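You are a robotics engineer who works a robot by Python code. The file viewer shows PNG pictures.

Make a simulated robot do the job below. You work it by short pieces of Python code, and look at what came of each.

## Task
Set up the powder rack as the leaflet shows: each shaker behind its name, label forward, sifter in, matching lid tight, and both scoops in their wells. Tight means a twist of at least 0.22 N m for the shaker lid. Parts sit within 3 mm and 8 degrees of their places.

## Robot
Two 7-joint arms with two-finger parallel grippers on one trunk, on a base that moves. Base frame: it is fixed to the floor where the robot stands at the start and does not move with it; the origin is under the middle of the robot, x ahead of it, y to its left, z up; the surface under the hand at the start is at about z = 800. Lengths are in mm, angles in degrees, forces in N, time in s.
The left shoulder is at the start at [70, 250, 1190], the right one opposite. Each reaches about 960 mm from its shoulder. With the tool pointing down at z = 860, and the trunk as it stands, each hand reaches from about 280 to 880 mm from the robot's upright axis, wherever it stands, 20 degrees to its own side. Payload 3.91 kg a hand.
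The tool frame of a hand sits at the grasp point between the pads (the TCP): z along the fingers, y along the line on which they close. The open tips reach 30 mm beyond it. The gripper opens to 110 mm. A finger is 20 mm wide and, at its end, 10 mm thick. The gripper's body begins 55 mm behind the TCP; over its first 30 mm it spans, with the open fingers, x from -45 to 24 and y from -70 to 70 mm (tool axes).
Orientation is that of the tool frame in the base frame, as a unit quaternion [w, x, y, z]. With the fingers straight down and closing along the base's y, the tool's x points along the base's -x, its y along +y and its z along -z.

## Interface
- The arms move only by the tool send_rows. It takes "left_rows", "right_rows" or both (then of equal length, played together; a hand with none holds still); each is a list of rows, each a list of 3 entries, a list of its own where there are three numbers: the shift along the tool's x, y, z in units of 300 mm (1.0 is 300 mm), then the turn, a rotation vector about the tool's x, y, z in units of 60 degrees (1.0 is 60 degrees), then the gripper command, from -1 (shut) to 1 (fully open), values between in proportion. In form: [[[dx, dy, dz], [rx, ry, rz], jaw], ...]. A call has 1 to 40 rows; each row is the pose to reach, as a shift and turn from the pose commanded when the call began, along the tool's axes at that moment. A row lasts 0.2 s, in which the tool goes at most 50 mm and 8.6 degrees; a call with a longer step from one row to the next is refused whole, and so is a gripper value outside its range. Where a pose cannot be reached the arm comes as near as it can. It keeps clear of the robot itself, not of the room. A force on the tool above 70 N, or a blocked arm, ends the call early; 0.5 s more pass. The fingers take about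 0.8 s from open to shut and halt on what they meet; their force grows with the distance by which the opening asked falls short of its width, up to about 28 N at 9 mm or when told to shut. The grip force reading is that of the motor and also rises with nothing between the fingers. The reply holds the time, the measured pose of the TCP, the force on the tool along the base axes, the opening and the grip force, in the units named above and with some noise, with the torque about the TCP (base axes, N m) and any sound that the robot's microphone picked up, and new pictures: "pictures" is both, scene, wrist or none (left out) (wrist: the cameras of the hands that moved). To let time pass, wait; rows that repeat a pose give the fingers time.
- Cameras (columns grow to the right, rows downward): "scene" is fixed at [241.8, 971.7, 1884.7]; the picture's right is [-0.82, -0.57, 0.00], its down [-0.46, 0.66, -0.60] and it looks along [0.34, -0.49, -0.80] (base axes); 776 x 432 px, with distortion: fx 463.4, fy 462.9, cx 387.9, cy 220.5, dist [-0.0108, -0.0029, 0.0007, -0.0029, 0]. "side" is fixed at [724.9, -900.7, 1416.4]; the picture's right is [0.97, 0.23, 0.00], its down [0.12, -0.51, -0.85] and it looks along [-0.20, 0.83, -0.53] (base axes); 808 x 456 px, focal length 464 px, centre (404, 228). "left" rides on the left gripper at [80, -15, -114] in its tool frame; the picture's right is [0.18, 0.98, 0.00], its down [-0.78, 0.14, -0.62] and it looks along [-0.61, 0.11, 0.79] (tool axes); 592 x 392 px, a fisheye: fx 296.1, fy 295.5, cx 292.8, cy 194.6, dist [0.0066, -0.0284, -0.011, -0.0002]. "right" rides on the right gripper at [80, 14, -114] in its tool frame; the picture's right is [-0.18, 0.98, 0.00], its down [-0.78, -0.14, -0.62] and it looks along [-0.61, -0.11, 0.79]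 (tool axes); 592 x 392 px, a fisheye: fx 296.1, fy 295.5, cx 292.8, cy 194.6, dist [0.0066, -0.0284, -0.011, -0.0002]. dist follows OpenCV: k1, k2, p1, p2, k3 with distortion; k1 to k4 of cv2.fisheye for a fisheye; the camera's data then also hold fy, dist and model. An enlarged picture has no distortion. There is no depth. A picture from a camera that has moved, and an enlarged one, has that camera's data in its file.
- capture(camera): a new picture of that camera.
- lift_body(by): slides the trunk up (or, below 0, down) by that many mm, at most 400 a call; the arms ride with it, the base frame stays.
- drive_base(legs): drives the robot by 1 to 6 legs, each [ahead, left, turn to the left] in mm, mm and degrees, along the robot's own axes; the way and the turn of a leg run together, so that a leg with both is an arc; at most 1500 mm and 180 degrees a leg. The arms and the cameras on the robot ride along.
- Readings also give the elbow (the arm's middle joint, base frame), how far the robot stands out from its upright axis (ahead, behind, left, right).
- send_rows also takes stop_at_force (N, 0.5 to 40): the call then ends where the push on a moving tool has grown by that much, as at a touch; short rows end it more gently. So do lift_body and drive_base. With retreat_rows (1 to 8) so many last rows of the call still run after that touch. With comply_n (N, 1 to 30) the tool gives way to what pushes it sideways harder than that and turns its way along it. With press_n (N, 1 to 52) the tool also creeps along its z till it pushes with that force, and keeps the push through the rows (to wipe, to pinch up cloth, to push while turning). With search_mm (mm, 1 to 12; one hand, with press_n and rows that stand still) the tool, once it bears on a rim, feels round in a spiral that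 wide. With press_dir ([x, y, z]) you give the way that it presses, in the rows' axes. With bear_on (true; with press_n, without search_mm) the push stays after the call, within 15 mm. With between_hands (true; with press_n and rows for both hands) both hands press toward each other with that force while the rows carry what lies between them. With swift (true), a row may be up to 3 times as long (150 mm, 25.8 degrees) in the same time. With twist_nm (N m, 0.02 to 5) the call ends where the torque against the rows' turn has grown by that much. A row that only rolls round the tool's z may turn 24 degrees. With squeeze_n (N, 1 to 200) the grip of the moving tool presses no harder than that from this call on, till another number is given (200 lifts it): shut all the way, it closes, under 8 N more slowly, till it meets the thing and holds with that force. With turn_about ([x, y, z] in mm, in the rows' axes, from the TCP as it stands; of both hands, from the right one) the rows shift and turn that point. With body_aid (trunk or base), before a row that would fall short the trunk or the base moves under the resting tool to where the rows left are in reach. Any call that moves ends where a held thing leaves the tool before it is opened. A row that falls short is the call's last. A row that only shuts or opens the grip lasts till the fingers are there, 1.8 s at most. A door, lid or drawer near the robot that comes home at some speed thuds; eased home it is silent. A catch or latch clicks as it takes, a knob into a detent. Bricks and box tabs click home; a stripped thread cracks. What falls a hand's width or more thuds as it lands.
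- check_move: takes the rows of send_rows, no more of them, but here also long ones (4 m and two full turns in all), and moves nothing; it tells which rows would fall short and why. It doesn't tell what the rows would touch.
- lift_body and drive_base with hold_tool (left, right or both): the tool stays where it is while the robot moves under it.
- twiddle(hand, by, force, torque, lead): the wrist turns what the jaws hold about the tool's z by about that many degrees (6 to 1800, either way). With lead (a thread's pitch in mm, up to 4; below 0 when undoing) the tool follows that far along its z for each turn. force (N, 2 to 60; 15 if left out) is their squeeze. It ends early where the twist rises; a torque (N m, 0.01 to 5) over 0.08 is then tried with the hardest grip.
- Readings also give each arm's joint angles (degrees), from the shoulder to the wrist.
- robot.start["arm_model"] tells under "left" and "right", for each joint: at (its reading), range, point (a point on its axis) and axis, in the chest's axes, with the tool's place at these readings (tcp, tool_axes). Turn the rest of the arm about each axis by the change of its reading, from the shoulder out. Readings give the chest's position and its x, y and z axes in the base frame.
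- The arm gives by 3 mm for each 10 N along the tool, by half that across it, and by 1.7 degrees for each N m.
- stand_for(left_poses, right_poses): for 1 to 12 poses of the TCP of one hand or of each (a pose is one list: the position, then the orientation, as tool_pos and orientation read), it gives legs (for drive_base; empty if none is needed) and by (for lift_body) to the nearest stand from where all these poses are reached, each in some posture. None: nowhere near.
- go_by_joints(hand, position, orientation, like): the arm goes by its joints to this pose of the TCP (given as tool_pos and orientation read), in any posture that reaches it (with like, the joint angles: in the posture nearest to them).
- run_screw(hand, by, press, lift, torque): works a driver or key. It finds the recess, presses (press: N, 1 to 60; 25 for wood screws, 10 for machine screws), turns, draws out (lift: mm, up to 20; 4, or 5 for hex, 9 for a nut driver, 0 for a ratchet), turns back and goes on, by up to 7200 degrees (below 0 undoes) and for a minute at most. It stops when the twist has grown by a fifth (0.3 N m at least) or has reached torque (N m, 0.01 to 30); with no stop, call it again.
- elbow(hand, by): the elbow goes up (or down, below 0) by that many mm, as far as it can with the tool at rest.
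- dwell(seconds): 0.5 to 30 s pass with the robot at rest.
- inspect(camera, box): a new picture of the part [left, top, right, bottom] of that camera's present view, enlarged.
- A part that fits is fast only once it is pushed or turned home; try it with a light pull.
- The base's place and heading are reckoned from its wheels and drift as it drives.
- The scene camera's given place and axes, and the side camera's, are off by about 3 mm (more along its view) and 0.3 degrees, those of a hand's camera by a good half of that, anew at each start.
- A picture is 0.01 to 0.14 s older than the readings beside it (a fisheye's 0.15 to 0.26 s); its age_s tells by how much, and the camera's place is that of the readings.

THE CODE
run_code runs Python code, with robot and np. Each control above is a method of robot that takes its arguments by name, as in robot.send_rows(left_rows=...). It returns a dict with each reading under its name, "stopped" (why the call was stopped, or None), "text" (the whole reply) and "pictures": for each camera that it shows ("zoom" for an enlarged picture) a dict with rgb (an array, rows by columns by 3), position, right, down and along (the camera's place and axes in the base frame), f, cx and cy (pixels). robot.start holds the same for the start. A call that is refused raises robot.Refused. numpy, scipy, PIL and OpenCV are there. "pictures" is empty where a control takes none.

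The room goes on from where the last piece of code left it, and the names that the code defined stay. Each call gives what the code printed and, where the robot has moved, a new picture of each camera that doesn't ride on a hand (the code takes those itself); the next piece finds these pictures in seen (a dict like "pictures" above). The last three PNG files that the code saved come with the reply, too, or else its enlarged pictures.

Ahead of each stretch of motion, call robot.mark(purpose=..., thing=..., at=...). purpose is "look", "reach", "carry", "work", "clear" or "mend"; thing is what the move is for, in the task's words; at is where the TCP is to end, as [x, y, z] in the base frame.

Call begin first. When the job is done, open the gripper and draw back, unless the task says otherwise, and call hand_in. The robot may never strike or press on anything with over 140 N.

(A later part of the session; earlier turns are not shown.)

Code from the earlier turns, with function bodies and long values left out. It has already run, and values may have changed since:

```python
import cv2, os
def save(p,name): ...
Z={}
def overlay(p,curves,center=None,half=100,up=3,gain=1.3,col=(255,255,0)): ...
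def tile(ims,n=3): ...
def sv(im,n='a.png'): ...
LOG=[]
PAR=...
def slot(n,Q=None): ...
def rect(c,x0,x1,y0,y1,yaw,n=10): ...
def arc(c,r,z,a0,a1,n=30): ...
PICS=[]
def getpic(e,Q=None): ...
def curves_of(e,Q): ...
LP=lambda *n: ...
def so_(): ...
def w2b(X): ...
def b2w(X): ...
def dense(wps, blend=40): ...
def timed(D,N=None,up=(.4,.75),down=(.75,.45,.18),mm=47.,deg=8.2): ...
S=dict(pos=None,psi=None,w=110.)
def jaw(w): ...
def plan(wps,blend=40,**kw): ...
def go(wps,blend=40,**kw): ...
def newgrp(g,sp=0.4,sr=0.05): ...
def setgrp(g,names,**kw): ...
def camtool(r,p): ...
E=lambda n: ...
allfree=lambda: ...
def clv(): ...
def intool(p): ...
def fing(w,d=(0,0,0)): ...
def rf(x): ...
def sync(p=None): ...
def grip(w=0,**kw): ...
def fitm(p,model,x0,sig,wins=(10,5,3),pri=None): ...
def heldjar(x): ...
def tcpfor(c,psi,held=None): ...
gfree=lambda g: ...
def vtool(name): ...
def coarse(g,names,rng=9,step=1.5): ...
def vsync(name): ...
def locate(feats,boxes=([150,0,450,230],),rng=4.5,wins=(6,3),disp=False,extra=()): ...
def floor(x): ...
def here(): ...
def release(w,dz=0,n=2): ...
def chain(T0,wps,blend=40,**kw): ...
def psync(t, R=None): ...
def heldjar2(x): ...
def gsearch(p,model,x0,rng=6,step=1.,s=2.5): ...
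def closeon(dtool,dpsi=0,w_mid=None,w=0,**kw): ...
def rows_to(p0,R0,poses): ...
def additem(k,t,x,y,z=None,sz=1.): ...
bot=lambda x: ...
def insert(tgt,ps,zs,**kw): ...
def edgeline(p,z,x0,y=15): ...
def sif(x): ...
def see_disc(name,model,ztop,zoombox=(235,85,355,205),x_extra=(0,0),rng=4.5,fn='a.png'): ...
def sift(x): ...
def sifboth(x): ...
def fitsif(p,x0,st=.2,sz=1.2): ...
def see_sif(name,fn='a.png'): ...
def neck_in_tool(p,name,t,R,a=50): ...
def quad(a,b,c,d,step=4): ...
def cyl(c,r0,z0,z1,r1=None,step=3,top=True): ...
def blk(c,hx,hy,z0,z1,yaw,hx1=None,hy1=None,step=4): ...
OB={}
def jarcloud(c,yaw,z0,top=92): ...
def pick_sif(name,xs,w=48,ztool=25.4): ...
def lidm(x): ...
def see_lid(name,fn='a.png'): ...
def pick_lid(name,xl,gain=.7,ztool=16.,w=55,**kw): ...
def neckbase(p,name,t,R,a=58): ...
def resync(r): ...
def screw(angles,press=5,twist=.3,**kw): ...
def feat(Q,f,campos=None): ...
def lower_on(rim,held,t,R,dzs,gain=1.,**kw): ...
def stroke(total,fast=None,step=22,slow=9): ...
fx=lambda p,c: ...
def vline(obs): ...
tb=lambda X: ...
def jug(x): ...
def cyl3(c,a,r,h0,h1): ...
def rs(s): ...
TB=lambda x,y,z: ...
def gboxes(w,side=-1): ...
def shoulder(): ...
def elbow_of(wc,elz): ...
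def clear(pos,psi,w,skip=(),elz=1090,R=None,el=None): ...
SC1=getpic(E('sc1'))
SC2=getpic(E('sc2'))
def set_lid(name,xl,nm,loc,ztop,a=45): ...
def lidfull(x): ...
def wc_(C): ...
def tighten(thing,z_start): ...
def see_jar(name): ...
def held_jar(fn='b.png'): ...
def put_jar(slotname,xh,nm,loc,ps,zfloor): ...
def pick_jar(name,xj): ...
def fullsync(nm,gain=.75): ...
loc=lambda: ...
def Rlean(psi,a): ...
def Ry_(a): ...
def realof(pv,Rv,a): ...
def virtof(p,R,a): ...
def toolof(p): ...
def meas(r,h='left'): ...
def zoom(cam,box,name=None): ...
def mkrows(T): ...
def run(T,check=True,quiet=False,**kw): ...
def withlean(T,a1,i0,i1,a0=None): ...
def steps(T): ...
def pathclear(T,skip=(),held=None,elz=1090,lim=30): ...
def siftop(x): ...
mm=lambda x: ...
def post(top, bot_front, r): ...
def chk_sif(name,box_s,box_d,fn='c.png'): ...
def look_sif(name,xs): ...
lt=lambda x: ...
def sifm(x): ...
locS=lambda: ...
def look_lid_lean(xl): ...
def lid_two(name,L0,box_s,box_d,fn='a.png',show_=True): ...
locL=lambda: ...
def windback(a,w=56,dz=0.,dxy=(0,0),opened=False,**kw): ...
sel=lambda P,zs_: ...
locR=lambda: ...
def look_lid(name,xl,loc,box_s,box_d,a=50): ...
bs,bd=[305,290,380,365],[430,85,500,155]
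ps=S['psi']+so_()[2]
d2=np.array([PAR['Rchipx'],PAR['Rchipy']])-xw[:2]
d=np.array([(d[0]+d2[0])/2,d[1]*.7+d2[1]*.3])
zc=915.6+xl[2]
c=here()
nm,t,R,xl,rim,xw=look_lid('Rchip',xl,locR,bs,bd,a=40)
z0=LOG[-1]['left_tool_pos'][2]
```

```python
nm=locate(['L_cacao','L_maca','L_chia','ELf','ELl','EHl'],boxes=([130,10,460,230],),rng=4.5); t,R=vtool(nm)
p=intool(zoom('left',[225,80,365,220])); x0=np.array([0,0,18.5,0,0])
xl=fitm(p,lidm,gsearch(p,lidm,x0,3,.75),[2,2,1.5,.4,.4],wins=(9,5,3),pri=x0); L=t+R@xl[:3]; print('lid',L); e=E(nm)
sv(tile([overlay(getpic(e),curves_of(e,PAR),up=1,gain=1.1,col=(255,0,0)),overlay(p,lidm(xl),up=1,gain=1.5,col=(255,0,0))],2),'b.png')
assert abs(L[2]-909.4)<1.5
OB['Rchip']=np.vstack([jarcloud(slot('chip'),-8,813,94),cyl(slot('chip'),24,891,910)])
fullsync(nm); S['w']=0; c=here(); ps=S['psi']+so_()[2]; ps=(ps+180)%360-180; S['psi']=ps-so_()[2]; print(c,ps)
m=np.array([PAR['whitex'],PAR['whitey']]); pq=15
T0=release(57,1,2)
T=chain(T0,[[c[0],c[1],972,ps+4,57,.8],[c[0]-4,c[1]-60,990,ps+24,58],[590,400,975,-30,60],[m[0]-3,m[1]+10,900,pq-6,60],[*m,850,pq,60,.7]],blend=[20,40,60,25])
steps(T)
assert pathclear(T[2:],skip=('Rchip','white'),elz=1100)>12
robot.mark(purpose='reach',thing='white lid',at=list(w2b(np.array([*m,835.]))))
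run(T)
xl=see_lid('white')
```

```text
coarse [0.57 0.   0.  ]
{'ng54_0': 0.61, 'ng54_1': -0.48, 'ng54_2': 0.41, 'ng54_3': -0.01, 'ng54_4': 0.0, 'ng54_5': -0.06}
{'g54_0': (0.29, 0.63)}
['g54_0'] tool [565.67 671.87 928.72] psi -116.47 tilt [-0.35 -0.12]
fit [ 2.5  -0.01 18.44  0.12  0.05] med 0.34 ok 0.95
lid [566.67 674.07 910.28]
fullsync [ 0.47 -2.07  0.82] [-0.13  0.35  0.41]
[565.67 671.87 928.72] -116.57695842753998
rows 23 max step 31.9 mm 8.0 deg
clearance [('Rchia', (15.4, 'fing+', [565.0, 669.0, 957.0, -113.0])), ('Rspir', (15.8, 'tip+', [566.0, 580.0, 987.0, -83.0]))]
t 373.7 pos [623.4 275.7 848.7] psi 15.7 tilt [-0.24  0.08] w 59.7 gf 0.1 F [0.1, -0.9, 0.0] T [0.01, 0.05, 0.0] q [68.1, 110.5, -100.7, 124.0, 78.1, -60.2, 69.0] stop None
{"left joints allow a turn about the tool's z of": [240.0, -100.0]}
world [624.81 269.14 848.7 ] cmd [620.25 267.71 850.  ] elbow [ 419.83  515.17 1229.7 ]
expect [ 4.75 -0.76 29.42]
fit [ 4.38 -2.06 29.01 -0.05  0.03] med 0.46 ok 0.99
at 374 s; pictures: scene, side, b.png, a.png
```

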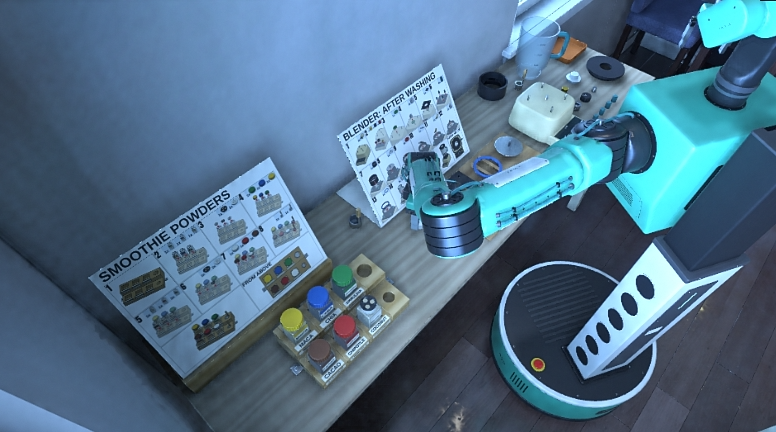

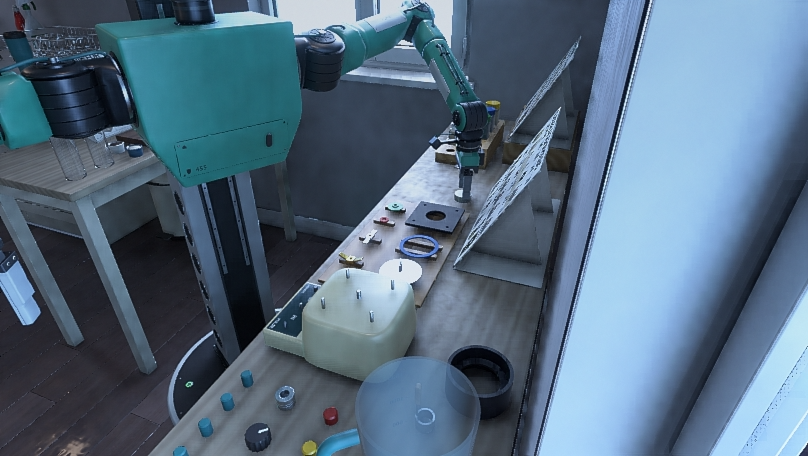

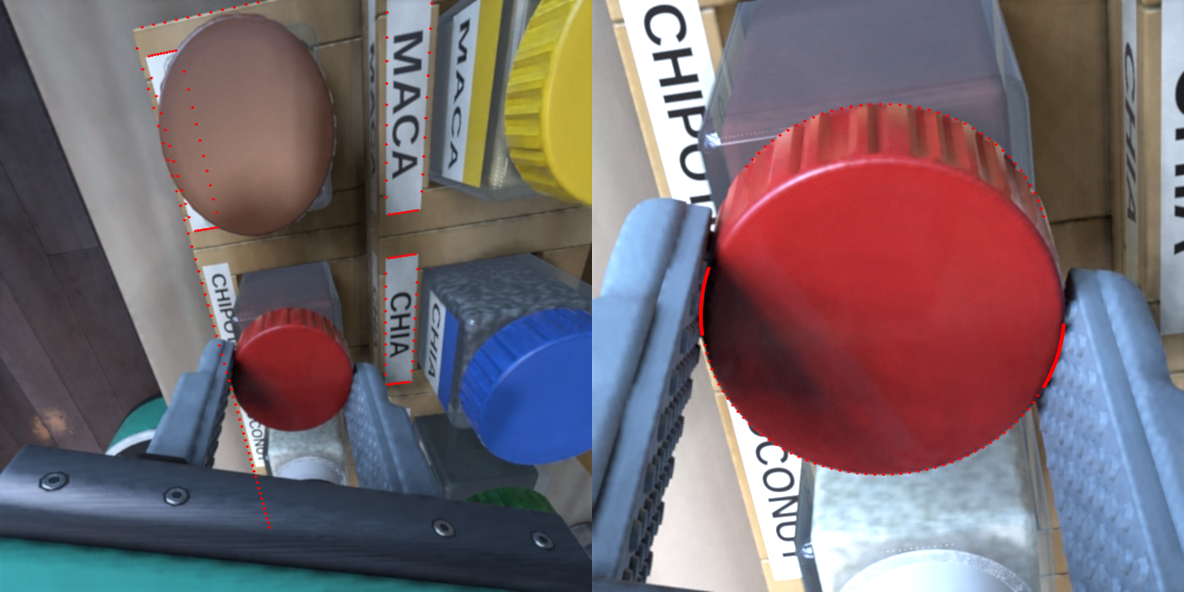

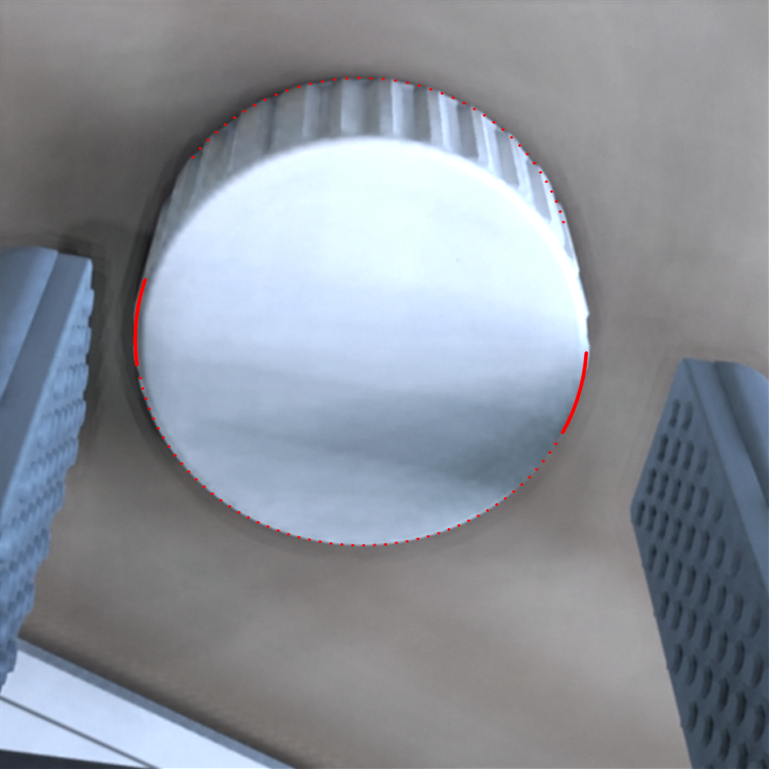

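```python
xl=pick_lid('white',xl,gain=.85,squeeze_n=12); print(xl)
lid_two('Rchip',np.array([566.,674,909.5]),bs,bd,fn='c.png')
a=fx(zoom('scene',[330,275,405,345]),'s'); x0=np.array([PAR['Rcocox'],PAR['Rcocoy'],905.])
mm=lambda x:[arc(x,19.95,888,75,205,40)]
print('neck base',fitm(a,mm,x0,[1,1,.01],wins=(3,2)))
ms=lambda x:[arc(x,19.9,906.6,0,355,60)]
print('flange',fitm(a,ms,x0,[1,1,.01],wins=(4,3)))
```

```text
psync [ 3.69  3.12 -2.31]
t 375.2 pos [618.6 274.1 834.3] psi 15.7 tilt [-0.02  0.11] w 46.6 gf 10.3 F [0.9, 0.4, 0.6] T [0.01, 0.02, -0.01] q [67.2, 109.4, -102.2, 124.0, 76.1, -58.1, 70.7] stop None
{"left joints allow a turn about the tool's z of": [240.0, -100.0]}
world [620.   267.58 834.3 ] cmd [620.88 267.88 834.68] elbow [ 425.81  512.32 1228.8 ]
fit [ 0.55 -0.03 16.04  0.02  0.1 ] med 0.31 ok 0.97
[ 0.55 -0.03 16.04  0.02  0.1 ]
lid [565.5  673.96 909.58  -0.06   0.  ] from [566.  674.  909.5]
fit [554.88 598.36 905.  ] med 0.33 ok 0.85
neck base [554.88 598.36 905.  ]
fit [554.84 599.06 905.  ] med 0.70 ok 1.00
flange [554.84 599.06 905.  ]
at 375 s; pictures: scene, side, b.png, c.png
```

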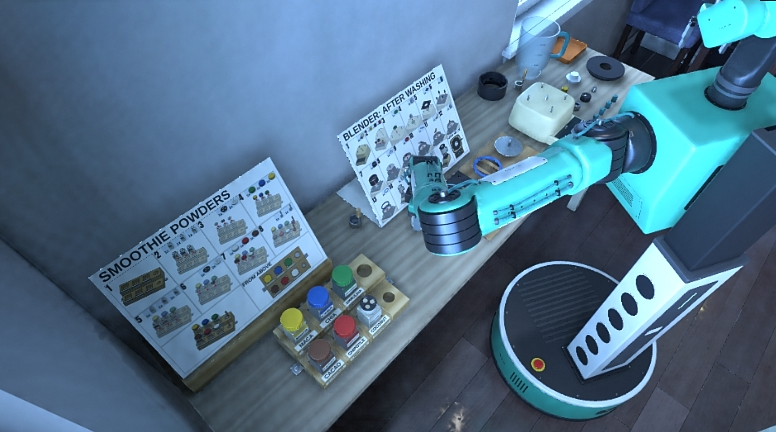

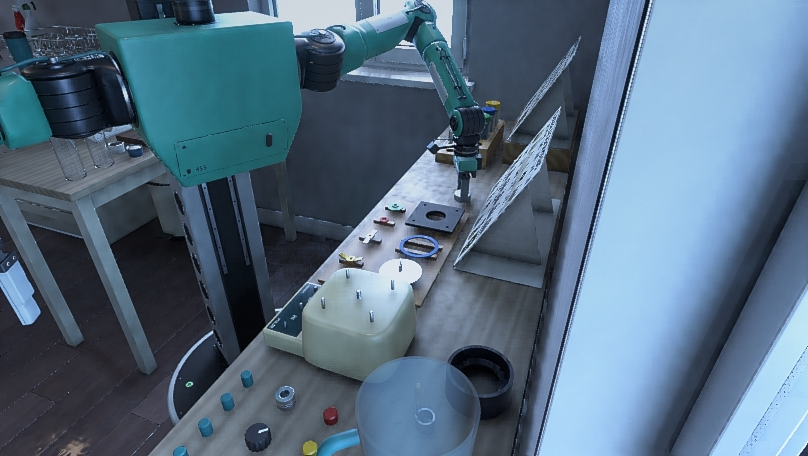

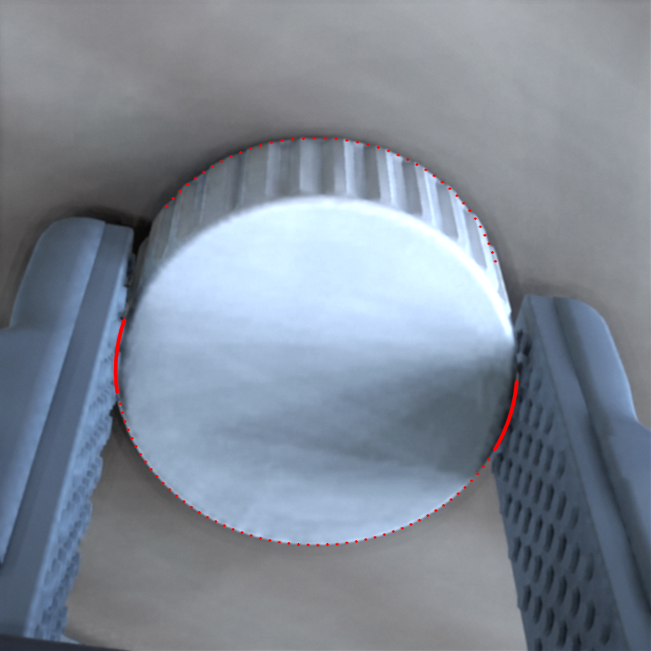

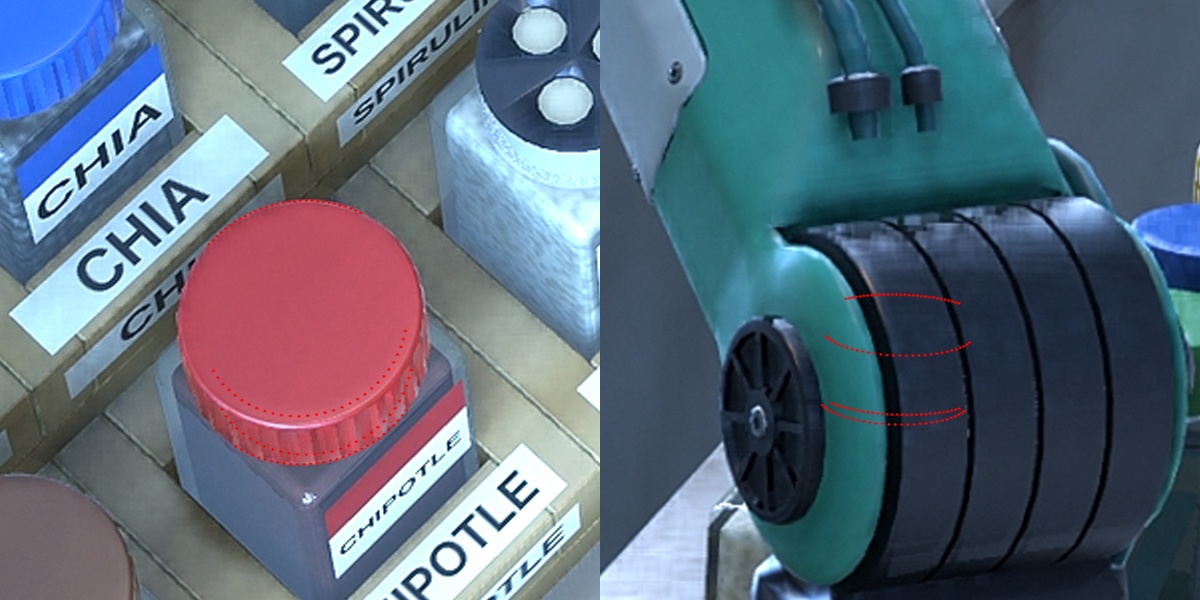

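```python
c=here(); ps=S['psi']+so_()[2]; pr=160.
HELD=np.array([xl[0],xl[1],0]); t=np.array(tcpfor([PAR['Rcocox'],PAR['Rcocoy']],pr))+[1,0]
T=plan([[c[0]-3,c[1]+3,880,ps+10,0,.8],[585,380,960,75,0],[t[0]-1,t[1]-50,978,pr-18,0],[*t,972,pr-3,0,.8],[*t,951,pr,0,.6]],blend=[20,60,35,12])
steps(T); assert pathclear(T,held=(47,24,35),skip=('Rcoco',),elz=1150)>12
robot.mark(purpose='carry',thing='white lid',at=list(w2b(np.array([*t,932.]))))
run(T)
locR=lambda: locate(['L_spir','L_chia','ws','wl','ELr','EHr'],boxes=([130,10,460,230],),rng=4.5)
bs,bd=[330,270,405,345],[425,90,495,160]
nm,t,R,xl,rim,xw=look_lid('Rcoco',xl,locR,bs,bd)
```

```text
rows 22 max step 24.7 mm 7.9 deg
clearance [('Rchip', (20.6, 'tip-', [556.0, 599.0, 951.0, 160.0]))]
t 379.7 pos [550.2 602.5 952.9] psi 160.5 tilt [-0.21  0.15] w 46.6 gf 9.9 F [-0.4, -0.7, 0.1] T [-0.01, 0.02, 0.01] q [73.2, 141.2, -98.3, 98.6, 100.6, -69.7, 152.3] stop None
{"left joints allow a turn about the tool's z of": [320.0, -20.0]}
world [554.03 596.48 952.9 ] cmd [555.53 598.96 951.  ] elbow [ 210.32  527.92 1267.7 ]
coarse [0.76 0.   0.  ]
{'ng55_0': 0.26, 'ng55_1': 0.74, 'ng55_2': 1.11, 'ng55_3': 0.03, 'ng55_4': -0.01, 'ng55_5': -0.15}
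{'g55_0': (0.43, 0.91)}
['g55_0'] tool [552.32 598.27 954.74] psi 159.84 tilt [-0.14  0.14]
fit [ 0.72 -0.11 15.94  0.02  0.07] med 0.25 ok 0.92
fit [ 2.   -0.94 49.74] med 0.20 ok 0.68
map rim [ 2.53 -1.36 49.74]
lid [552.31 598.1  936.01   0.64   0.09] from [553.   598.17 938.8 ]
hand: neck-lid [1.45 0.38]  fixed:  [2.74 0.7 ] tilt [-0.14  0.14]
at 380 s; pictures: scene, side, b.png, a.png
```

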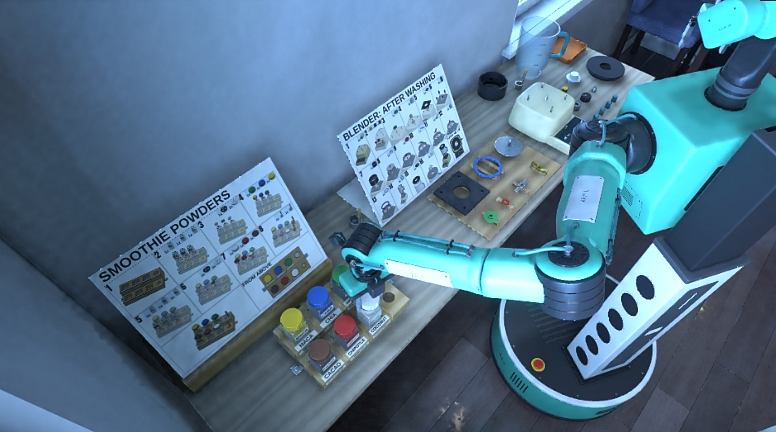

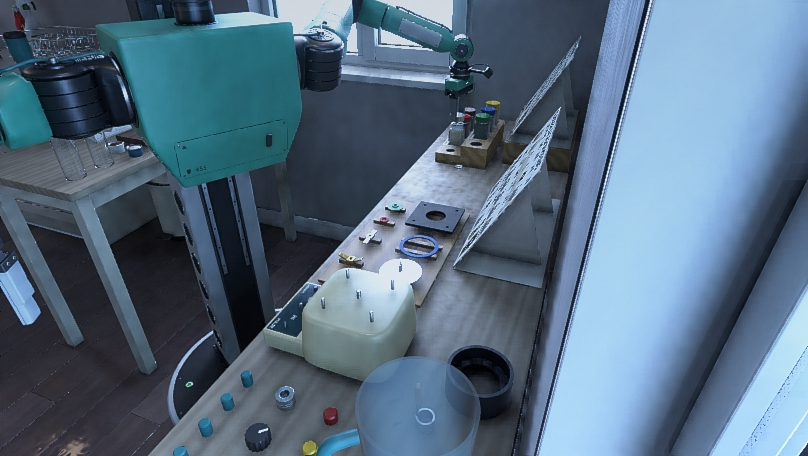

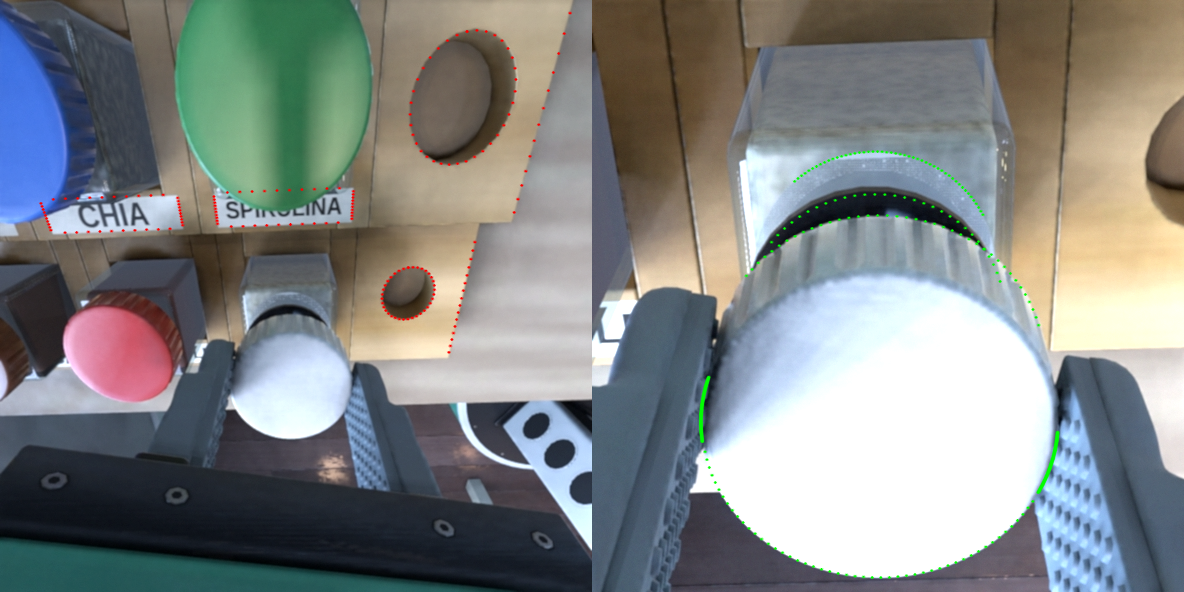

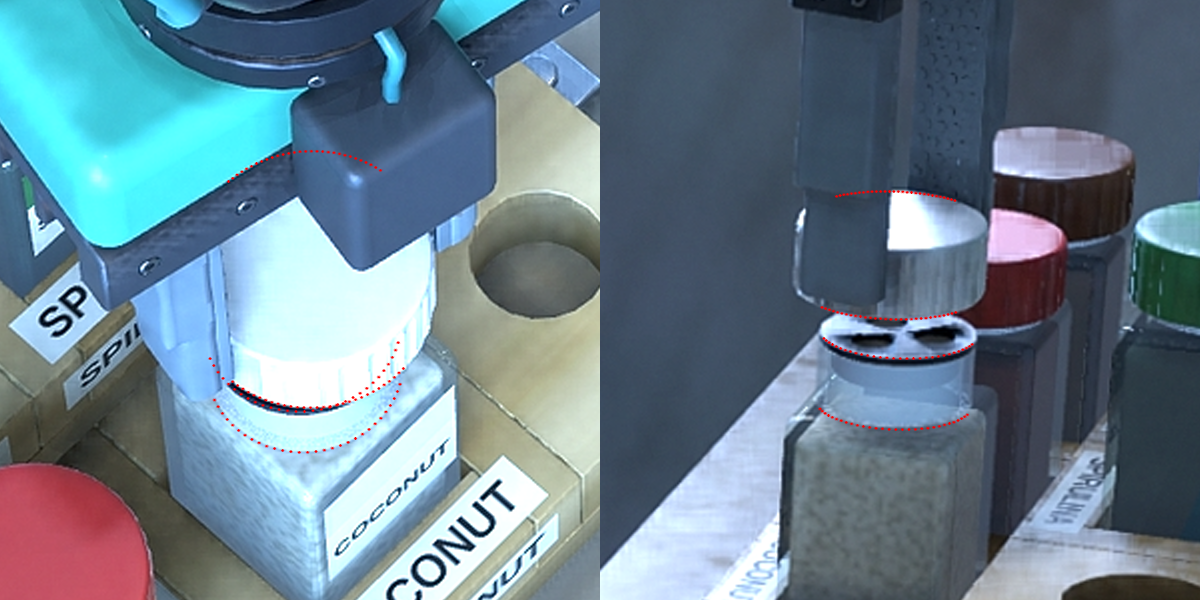

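```python
t=np.array([xw[0],xw[1],936.3])-R@xl[:3]; psync(t,R); c=here(); ps=S['psi']+so_()[2]
insert(c[:2]+np.array([2.5,.45]),ps,[c[2]-2.5,c[2]-5.5,c[2]-7.3])
locR=lambda: locate(['L_spir','L_chia','L_maca','ws','wl','ELr','EHr','ELf'],boxes=([60,10,460,230],),rng=4.5)
nm,t,R,xl,rim,xw=look_lid('Rcoco',xl,locR,bs,bd,a=45)
```

```text
psync [-3.89 -0.75  1.24]
rot err [ 0.14  0.14 -0.17]
t 380.6 pos [553.6 603.4 946.7] psi 160.5 tilt [-0.07  0.25] w 46.6 gf 10.0 F [-0.8, -0.6, 0.8] T [0.0, -0.02, -0.03] q [74.2, 140.7, -99.1, 98.3, 99.8, -69.6, 152.6] stop None
{"left joints allow a turn about the tool's z of": [320.0, -20.0]}
world [557.44 597.35 946.7 ] cmd [554.14 598.66 944.94] elbow [ 214.55  531.59 1262.8 ]
coarse [ 0.65 -1.5   1.5 ]
{'ng56_0': -0.92, 'ng56_1': 1.19, 'ng56_2': 1.54, 'ng56_3': 0.02, 'ng56_4': 0.04, 'ng56_5': -0.08}
{'g56_0': (0.29, 0.76)}
['g56_0'] tool [554.53 597.58 946.77] psi 159.97 tilt [-0.13  0.18]
fit [ 0.59 -0.05 16.03  0.05  0.12] med 0.29 ok 0.92
fit [-0.26 -0.86 41.77] med 0.26 ok 0.84
map rim [ 0.21 -1.23 41.77]
lid [554.63 597.6  928.52   0.69  -0.1 ] from [555.06 597.48 930.73]
hand: neck-lid [-0.54  1.09]  fixed:  [0.42 1.2 ] tilt [-0.13  0.18]
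at 381 s; pictures: scene, side, b.png, a.png
```

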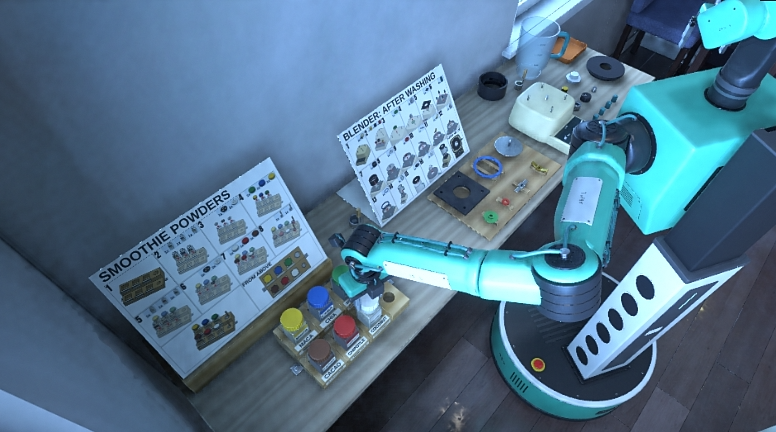

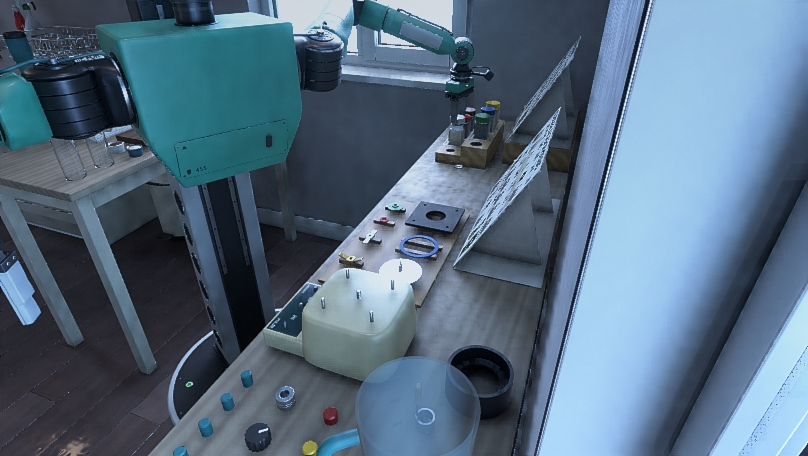

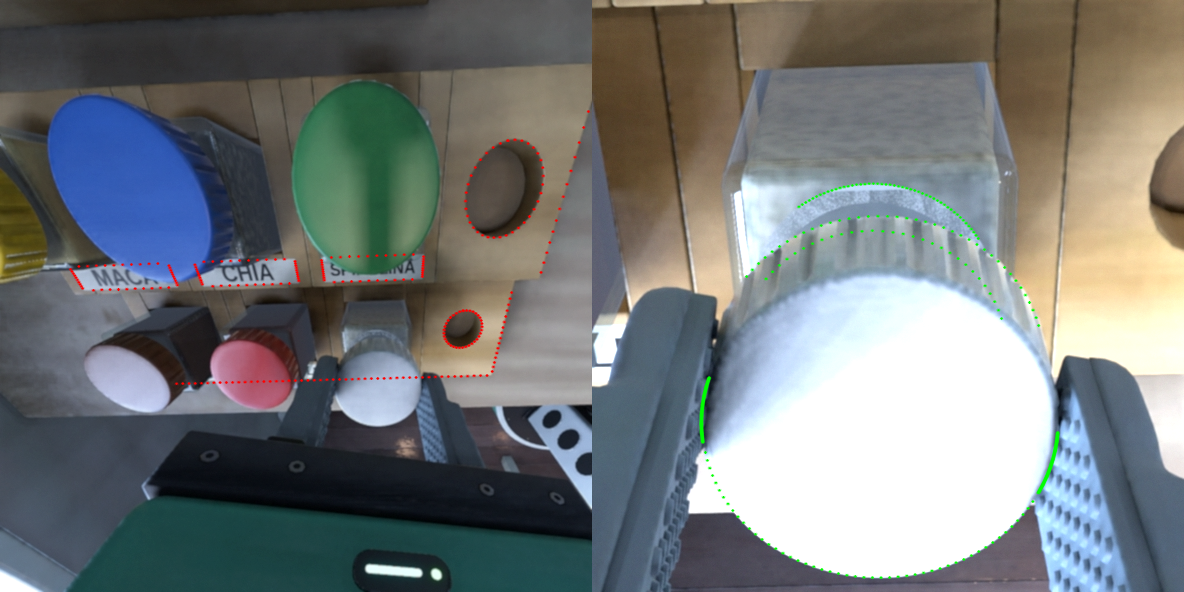

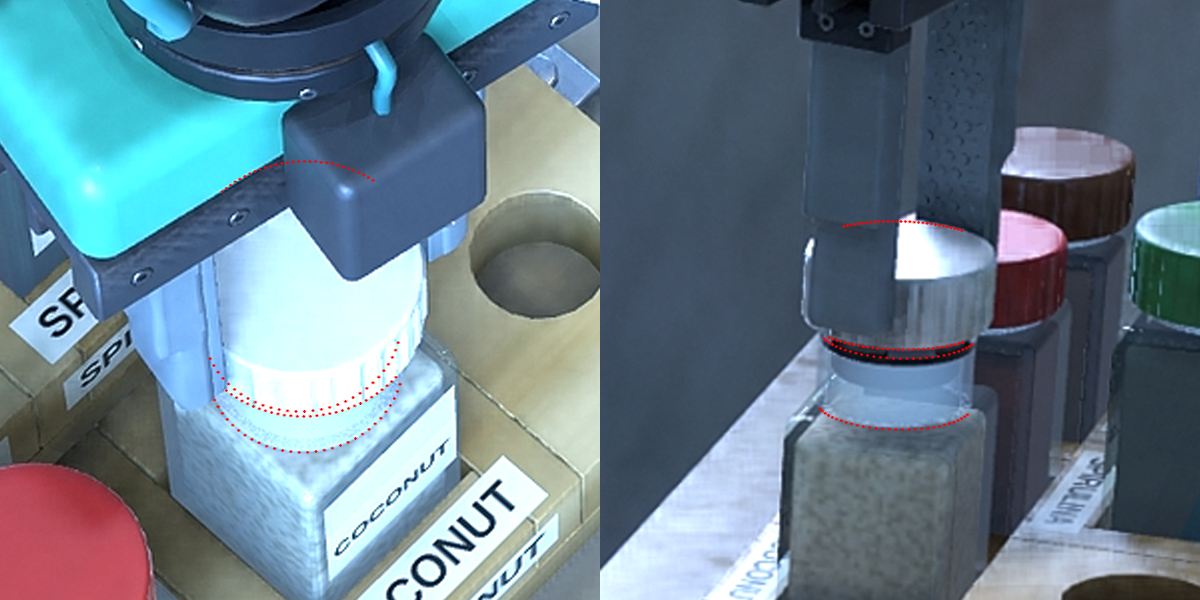

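```python
t=np.array([xw[0],xw[1],928.7])-R@xl[:3]; psync(t,R); c=here()
insert(c[:2]+np.array([.3,.5]),ps,[c[2]-1.5,c[2]-3.0],stop_at_force=4)
nm,t,R,xl,rim,xw=look_lid('Rcoco',xl,locR,bs,bd,a=42)
d=(R@rim-R@(xl[:3]+[0,0,17]))[:2]; d2=np.array([PAR['Rcocox'],PAR['Rcocoy']])-xw[:2]; d=np.array([d2[0]*.7+(d[0]+.8)*.3,d[1]*.5+d2[1]*.5]); print(d)
assert np.hypot(*d)<1.2
t=xw[:3]-R@xl[:3]; psync(t,R); c=here(); zc=915.5+xl[2]
insert(c[:2]+.6*d,ps,[zc+k for k in (8.5,6,3.5,1.3,-.6,-2.2)],stop_at_force=4)
nm,t,R,xl,rim,xw=look_lid('Rcoco',xl,locR,bs,bd,a=40)
```

```text
psync [-0.05 -0.94 -0.21]
rot err [ 0.18  0.13 -0.03]
t 381.4 pos [551.4 604.3 942.4] psi 160.5 tilt [-0.21  0.15] w 46.6 gf 10.1 F [0.0, 0.2, 0.2] T [0.03, 0.0, -0.01] q [74.4, 140.6, -99.6, 98.1, 99.6, -69.3, 152.5] stop None
{"left joints allow a turn about the tool's z of": [320.0, -20.0]}
world [555.25 598.27 942.4 ] cmd [554.4  598.21 941.73] elbow [ 213.64  530.99 1262.4 ]
coarse [ 0.66 -1.5   0.  ]
{'ng57_0': -1.05, 'ng57_1': -0.43, 'ng57_2': 0.87, 'ng57_3': -0.01, 'ng57_4': 0.03, 'ng57_5': -0.07}
{'g57_0': (0.26, 0.78)}
['g57_0'] tool [554.28 598.41 943.18] psi 159.97 tilt [-0.2   0.16]
fit [ 0.56 -0.05 16.06  0.08  0.16] med 0.29 ok 0.92
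fit [ 0.22 -0.25 38.18] med 0.24 ok 0.88
map rim [ 0.75 -0.57 38.18]
lid [554.12 598.28 924.83   0.96  -0.3 ] from [554.77 598.31 927.12]
hand: neck-lid [-0.26  0.31]  fixed:  [0.93 0.52] tilt [-0.2   0.16]
[0.81 0.42]
psync [-0.76  0.17 -0.84]
rot err [ 0.16  0.2  -0.03]
t 382.8 pos [553.1 604.  932.2] psi 160.5 tilt [-0.09  0.13] w 46.6 gf 10.0 F [-0.8, 1.0, 3.0] T [-0.04, -0.03, -0.02] q [74.9, 140.2, -101.0, 97.8, 99.2, -68.2, 152.5] stop None
{"left joints allow a turn about the tool's z of": [320.0, -20.0]}
world [556.95 597.96 932.2 ] cmd [554.12 598.63 929.36] elbow [ 215.15  531.88 1256.7 ]
coarse [0.66 0.   1.5 ]
{'ng58_0': -0.4, 'ng58_1': 1.03, 'ng58_2': 0.9, 'ng58_3': 0.03, 'ng58_4': 0.03, 'ng58_5': -0.04}
{'g58_0': (0.26, 0.75)}
['g58_0'] tool [554.06 599.15 933.43] psi 159.93 tilt [0.06 0.06]
fit [ 0.72 -0.09 15.95  0.07  0.09] med 0.38 ok 0.88
fit [ 0.36  0.22 28.42] med 0.36 ok 0.84
map rim [ 1.03  0.03 28.43]
lid [553.93 599.13 915.39   0.43  -0.02] from [554.78 599.   917.48]
hand: neck-lid [-0.45 -0.17]  fixed:  [ 1.12 -0.33] tilt [0.06 0.06]
at 383 s; pictures: scene, side, b.png, a.png
```

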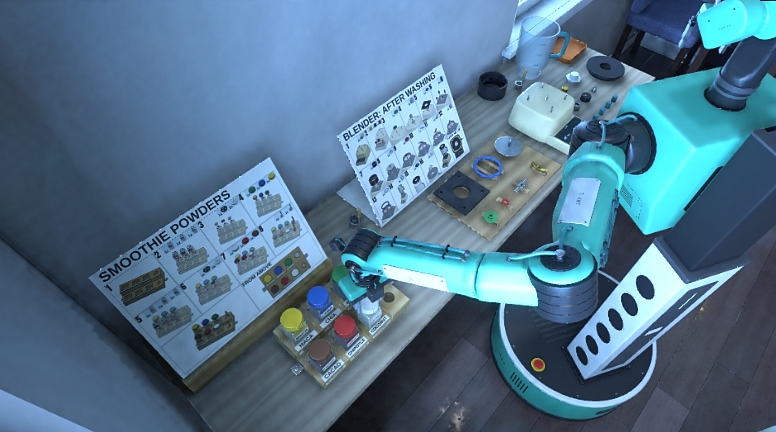

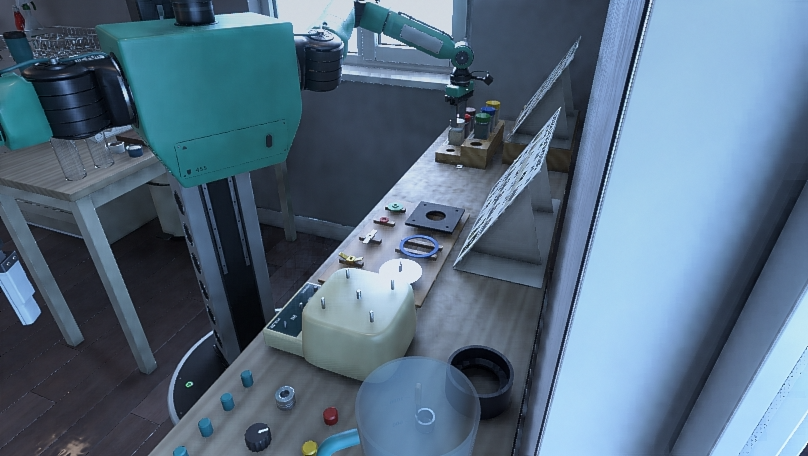

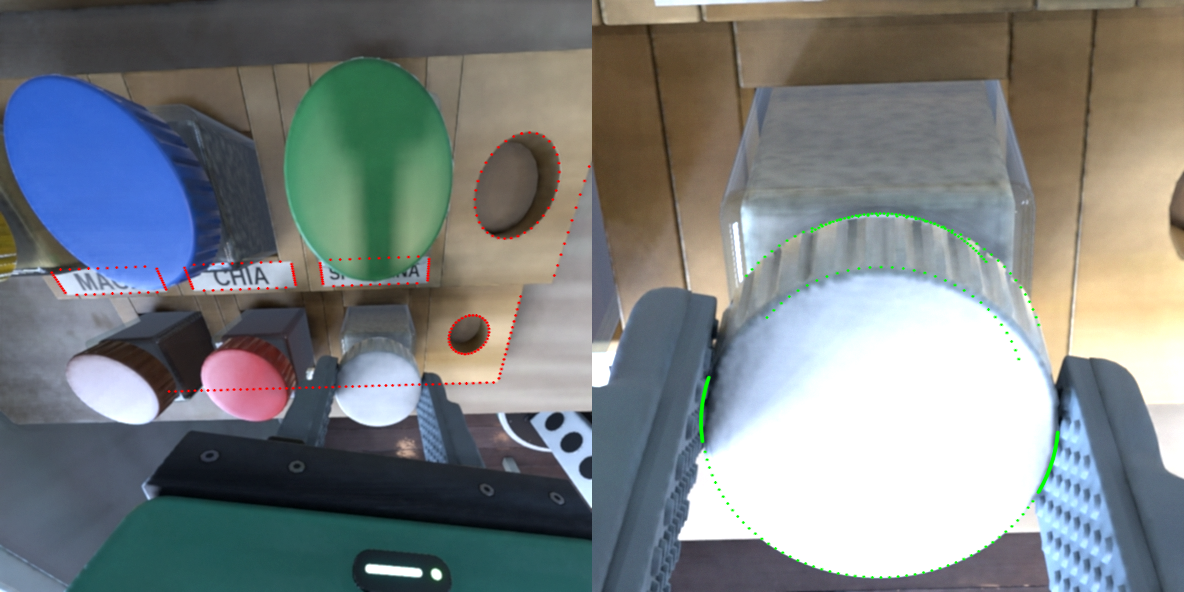

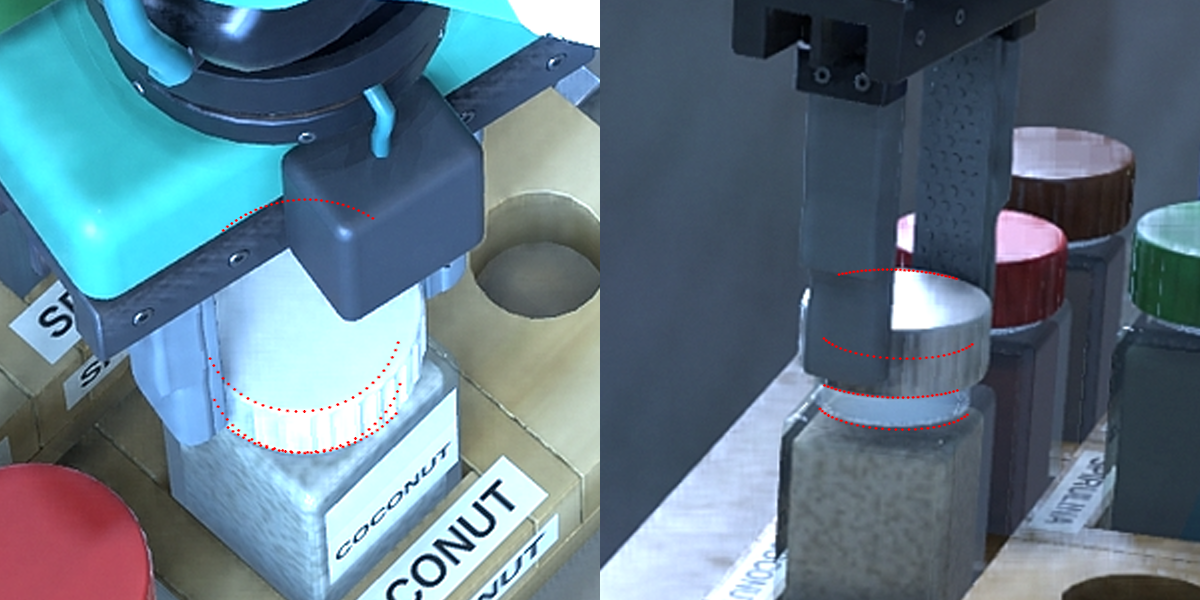

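```python
z0=LOG[-1]['left_tool_pos'][2]
r=tighten('white lid',z0)
```

```text
t 386.7 pos [553.  602.8 929.6] psi -155.6 tilt [0.02 0.47] w 46.6 gf 10.0 F [1.0, 2.6, 5.2] T [0.11, 0.08, 0.05] q [81.5, 141.0, -100.7, 97.9, 94.1, -73.1, -162.7] stop None
{"left joints allow a turn about the tool's z of": [10.0, -360.0]}
turned 316.1752691032739 dz -2.6000000000000227
t 390.2 pos [553.1 602.9 930. ] psi 74.5 tilt [-0.18 -0.14] w 46.8 gf 10.0 F [-1.0, -0.8, 2.2] T [-0.05, -0.02, 0.01] q [69.0, 138.8, -102.2, 97.4, 104.0, -63.0, 65.1] stop None
{"left joints allow a turn about the tool's z of": [240.0, -140.0]}
t 393.2 pos [552.1 605.6 928.8] psi -155.8 tilt [-0.05  0.22] w 46.8 gf 10.6 F [-0.4, 2.7, 4.0] T [0.1, 0.08, 0.04] q [79.4, 140.5, -101.5, 97.6, 95.7, -71.0, -163.1] stop None
{"left joints allow a turn about the tool's z of": [10.0, -360.0]}
turned 230.23611221549652 dz -1.2000000000000455
t 397.1 pos [552.3 602.8 928.8] psi 68.0 tilt [-0.25 -0.03] w 46.8 gf 11.2 F [0.0, -0.4, 0.0] T [0.02, -0.02, 0.04] q [63.2, 137.8, -102.6, 97.5, 108.4, -58.2, 57.4] stop None
{"left joints allow a turn about the tool's z of": [230.0, -150.0]}
t 401.0 pos [550.8 604.4 927.4] psi -123.6 tilt [-0.16  0.05] w 47.2 gf 10.9 F [0.6, -1.3, 0.3] T [-0.08, -0.04, -0.02] q [76.7, 140.2, -101.9, 97.6, 97.8, -68.7, -131.4] stop stopped in row 15 (left hand): the torque grew by the amount asked; the commanded pose is now the measured one
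{"left joints allow a turn about the tool's z of": [40.0, -340.0], 'stopped in row 15 (left hand)': 'the torque grew by the amount asked; the commanded pose is now the measured one'}
turned 191.6234715811911 dz -1.3999999999999773
total 738.1234715811911 sunk 4.800000000000068
at 401 s; pictures: scene, side
```

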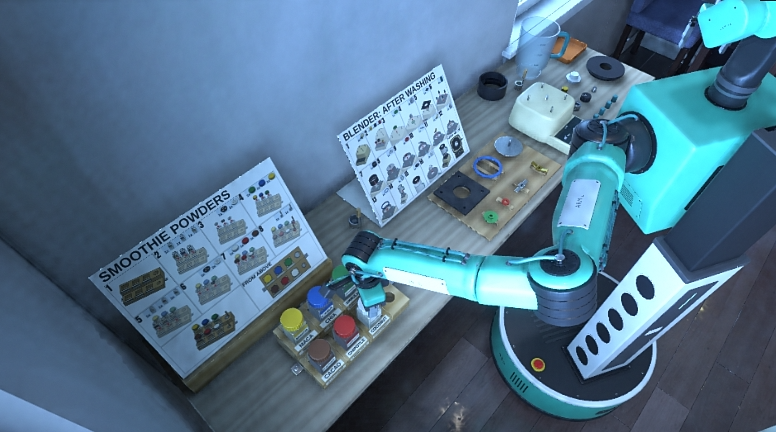

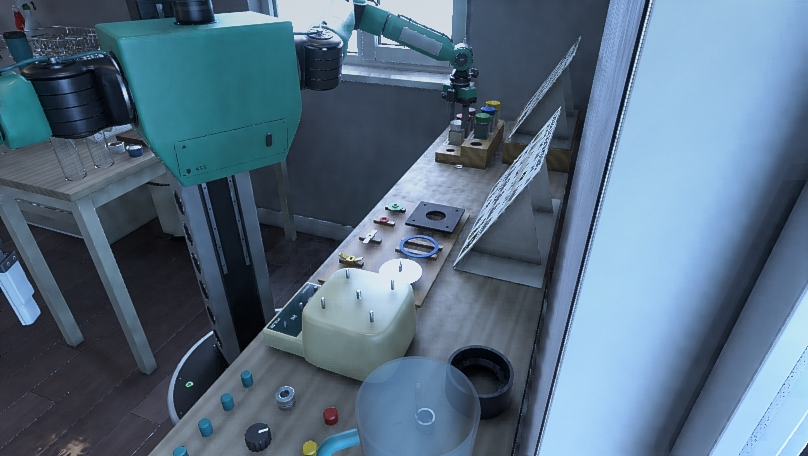

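```python
nm=locate(['L_chip','L_chia','L_spir','L_maca','ELf'],boxes=([130,10,460,230],),rng=4.5); t,R=vtool(nm)
p=intool(zoom('left',[225,80,365,220])); x0=np.array([0,0,17.,0,0])
xl=fitm(p,lidm,gsearch(p,lidm,x0,3,.75),[2,2,1.5,.4,.4],wins=(9,5,3),pri=x0); L=t+R@xl[:3]; print('lid',L)
a=zoom('scene',[180,235,320,365]); save(a,'a.png')
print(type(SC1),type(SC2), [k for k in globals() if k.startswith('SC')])
def fit_im(p,H=500):
    im=p['rgb']; s=H/im.shape[0]; return cv2.resize(im,None,fx=s,fy=s,interpolation=cv2.INTER_CUBIC)
sv(np.hstack([fit_im(SC1),fit_im(SC2)]),'b.png')
zl=fx(zoom('scene',[325,185,390,245]),'s'); sv(overlay(zl,[OB['scoopL'][::9]],up=1.3,gain=1.4,col=(255,0,0)),'c.png')
```

```text
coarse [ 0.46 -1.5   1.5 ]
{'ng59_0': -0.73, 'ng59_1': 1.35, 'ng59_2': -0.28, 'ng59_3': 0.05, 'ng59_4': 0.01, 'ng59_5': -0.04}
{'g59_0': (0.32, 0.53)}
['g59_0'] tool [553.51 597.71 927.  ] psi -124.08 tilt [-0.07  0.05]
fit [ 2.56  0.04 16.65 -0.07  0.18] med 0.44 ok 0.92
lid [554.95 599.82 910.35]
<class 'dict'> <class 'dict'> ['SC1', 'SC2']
at 401 s; pictures: a.png, b.png, c.png
```

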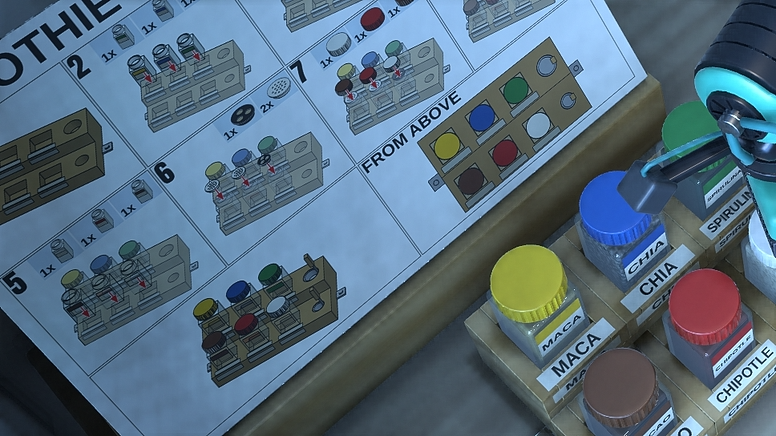

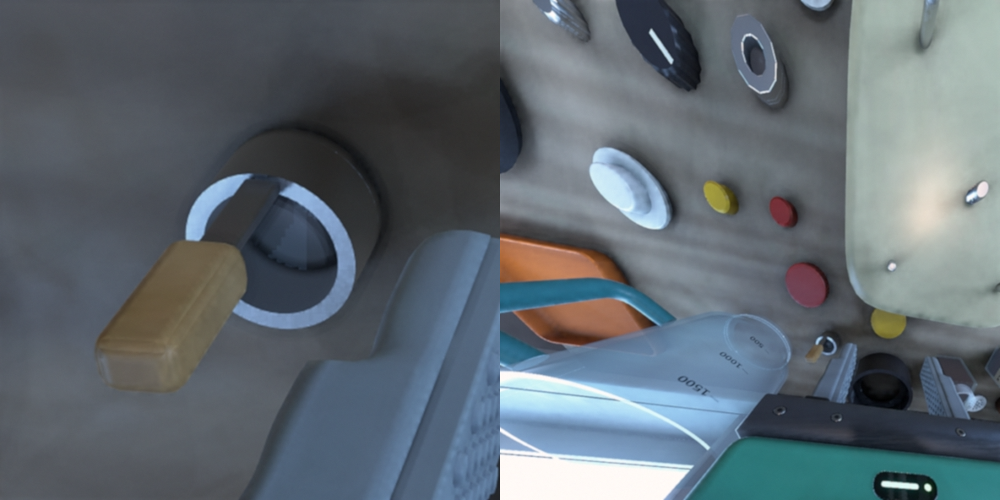

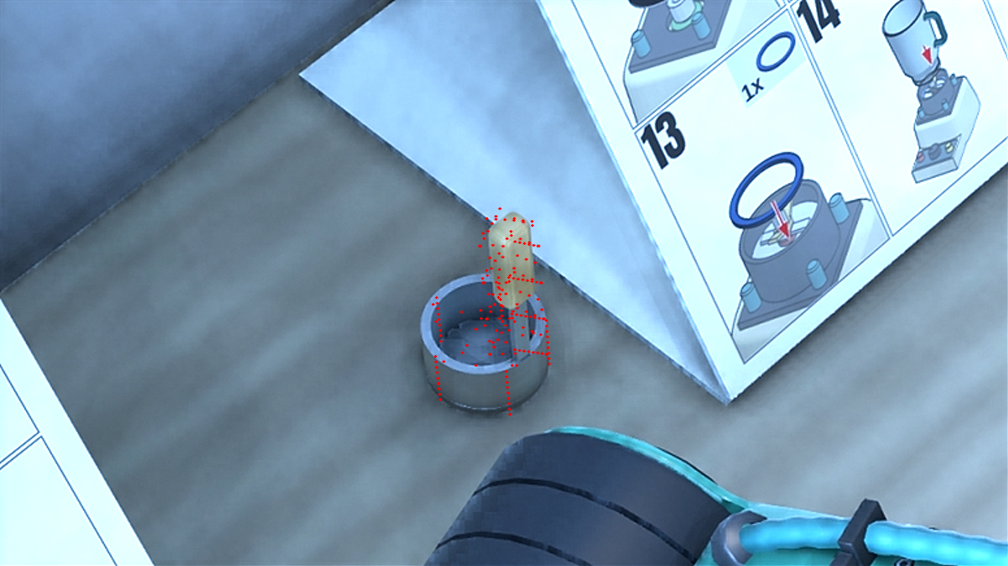

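```python
a=zoom('scene',[262,245,302,285]); b=zoom('scene',[218,295,258,335])
sv(np.hstack([fit_im(a,560)[:,200:800],fit_im(b,560)[:,200:800]]),'a.png')
print([ (e['name']) for e in PICS][:40]); print([k for k in Z.keys()][:60])
```

```text
['m1', 'm2', 'm3', 'm4', 'l1', 'l2', 'l4', 'l5', 's3', 's4', 's5', 'd3', 'd1', 'n1', 'n2', 'p1', 'g1_0', 'g2_0', 'g3_0', 'g4_0', 'g5_0', 'g6_0', 'g7_0', 'g8_0', 'g8_1', 'g9_0', 'g10_0', 'g11_0', 'g12_0', 'g13_0', 'g14_0', 'g14_1', 'g15_0', 'g16_0', 'g16_1', 'g17_0', 'g17_1', 'g18_0', 'd2', 'd4']
['l1', 'l2', 'l3', 'r1', 'r2', 's1', 's2', 's3', 's4', 'l4', 'l5', 'd1', 'd2', 'd3', 'd4', 's5', 's6', 's7', 's8', 'd5', 'd6', 'lf1', 'lf2', 'rf1', 'rf2', 's9', 'd7', 'r3', 's10', 'd8', 'm1', 'm2', 'm3', 'm4', 'n1', 'n2', 'nf1', 'nf2', 'o1', 'p1', 'p2', 'g1_0', 'g2_0', 'g3_0', 'g4_0', 'g5_0', 'g6_0', 'g7_0', 'g8_0', 'g8_1', 'g9_0', 'g10_0', 'g11_0', 'g12_0', 'g13_0', 'g14_0', 'g14_1', 'g15_0', 'g16_0', 'g16_1']
at 401 s; pictures: a.png
```

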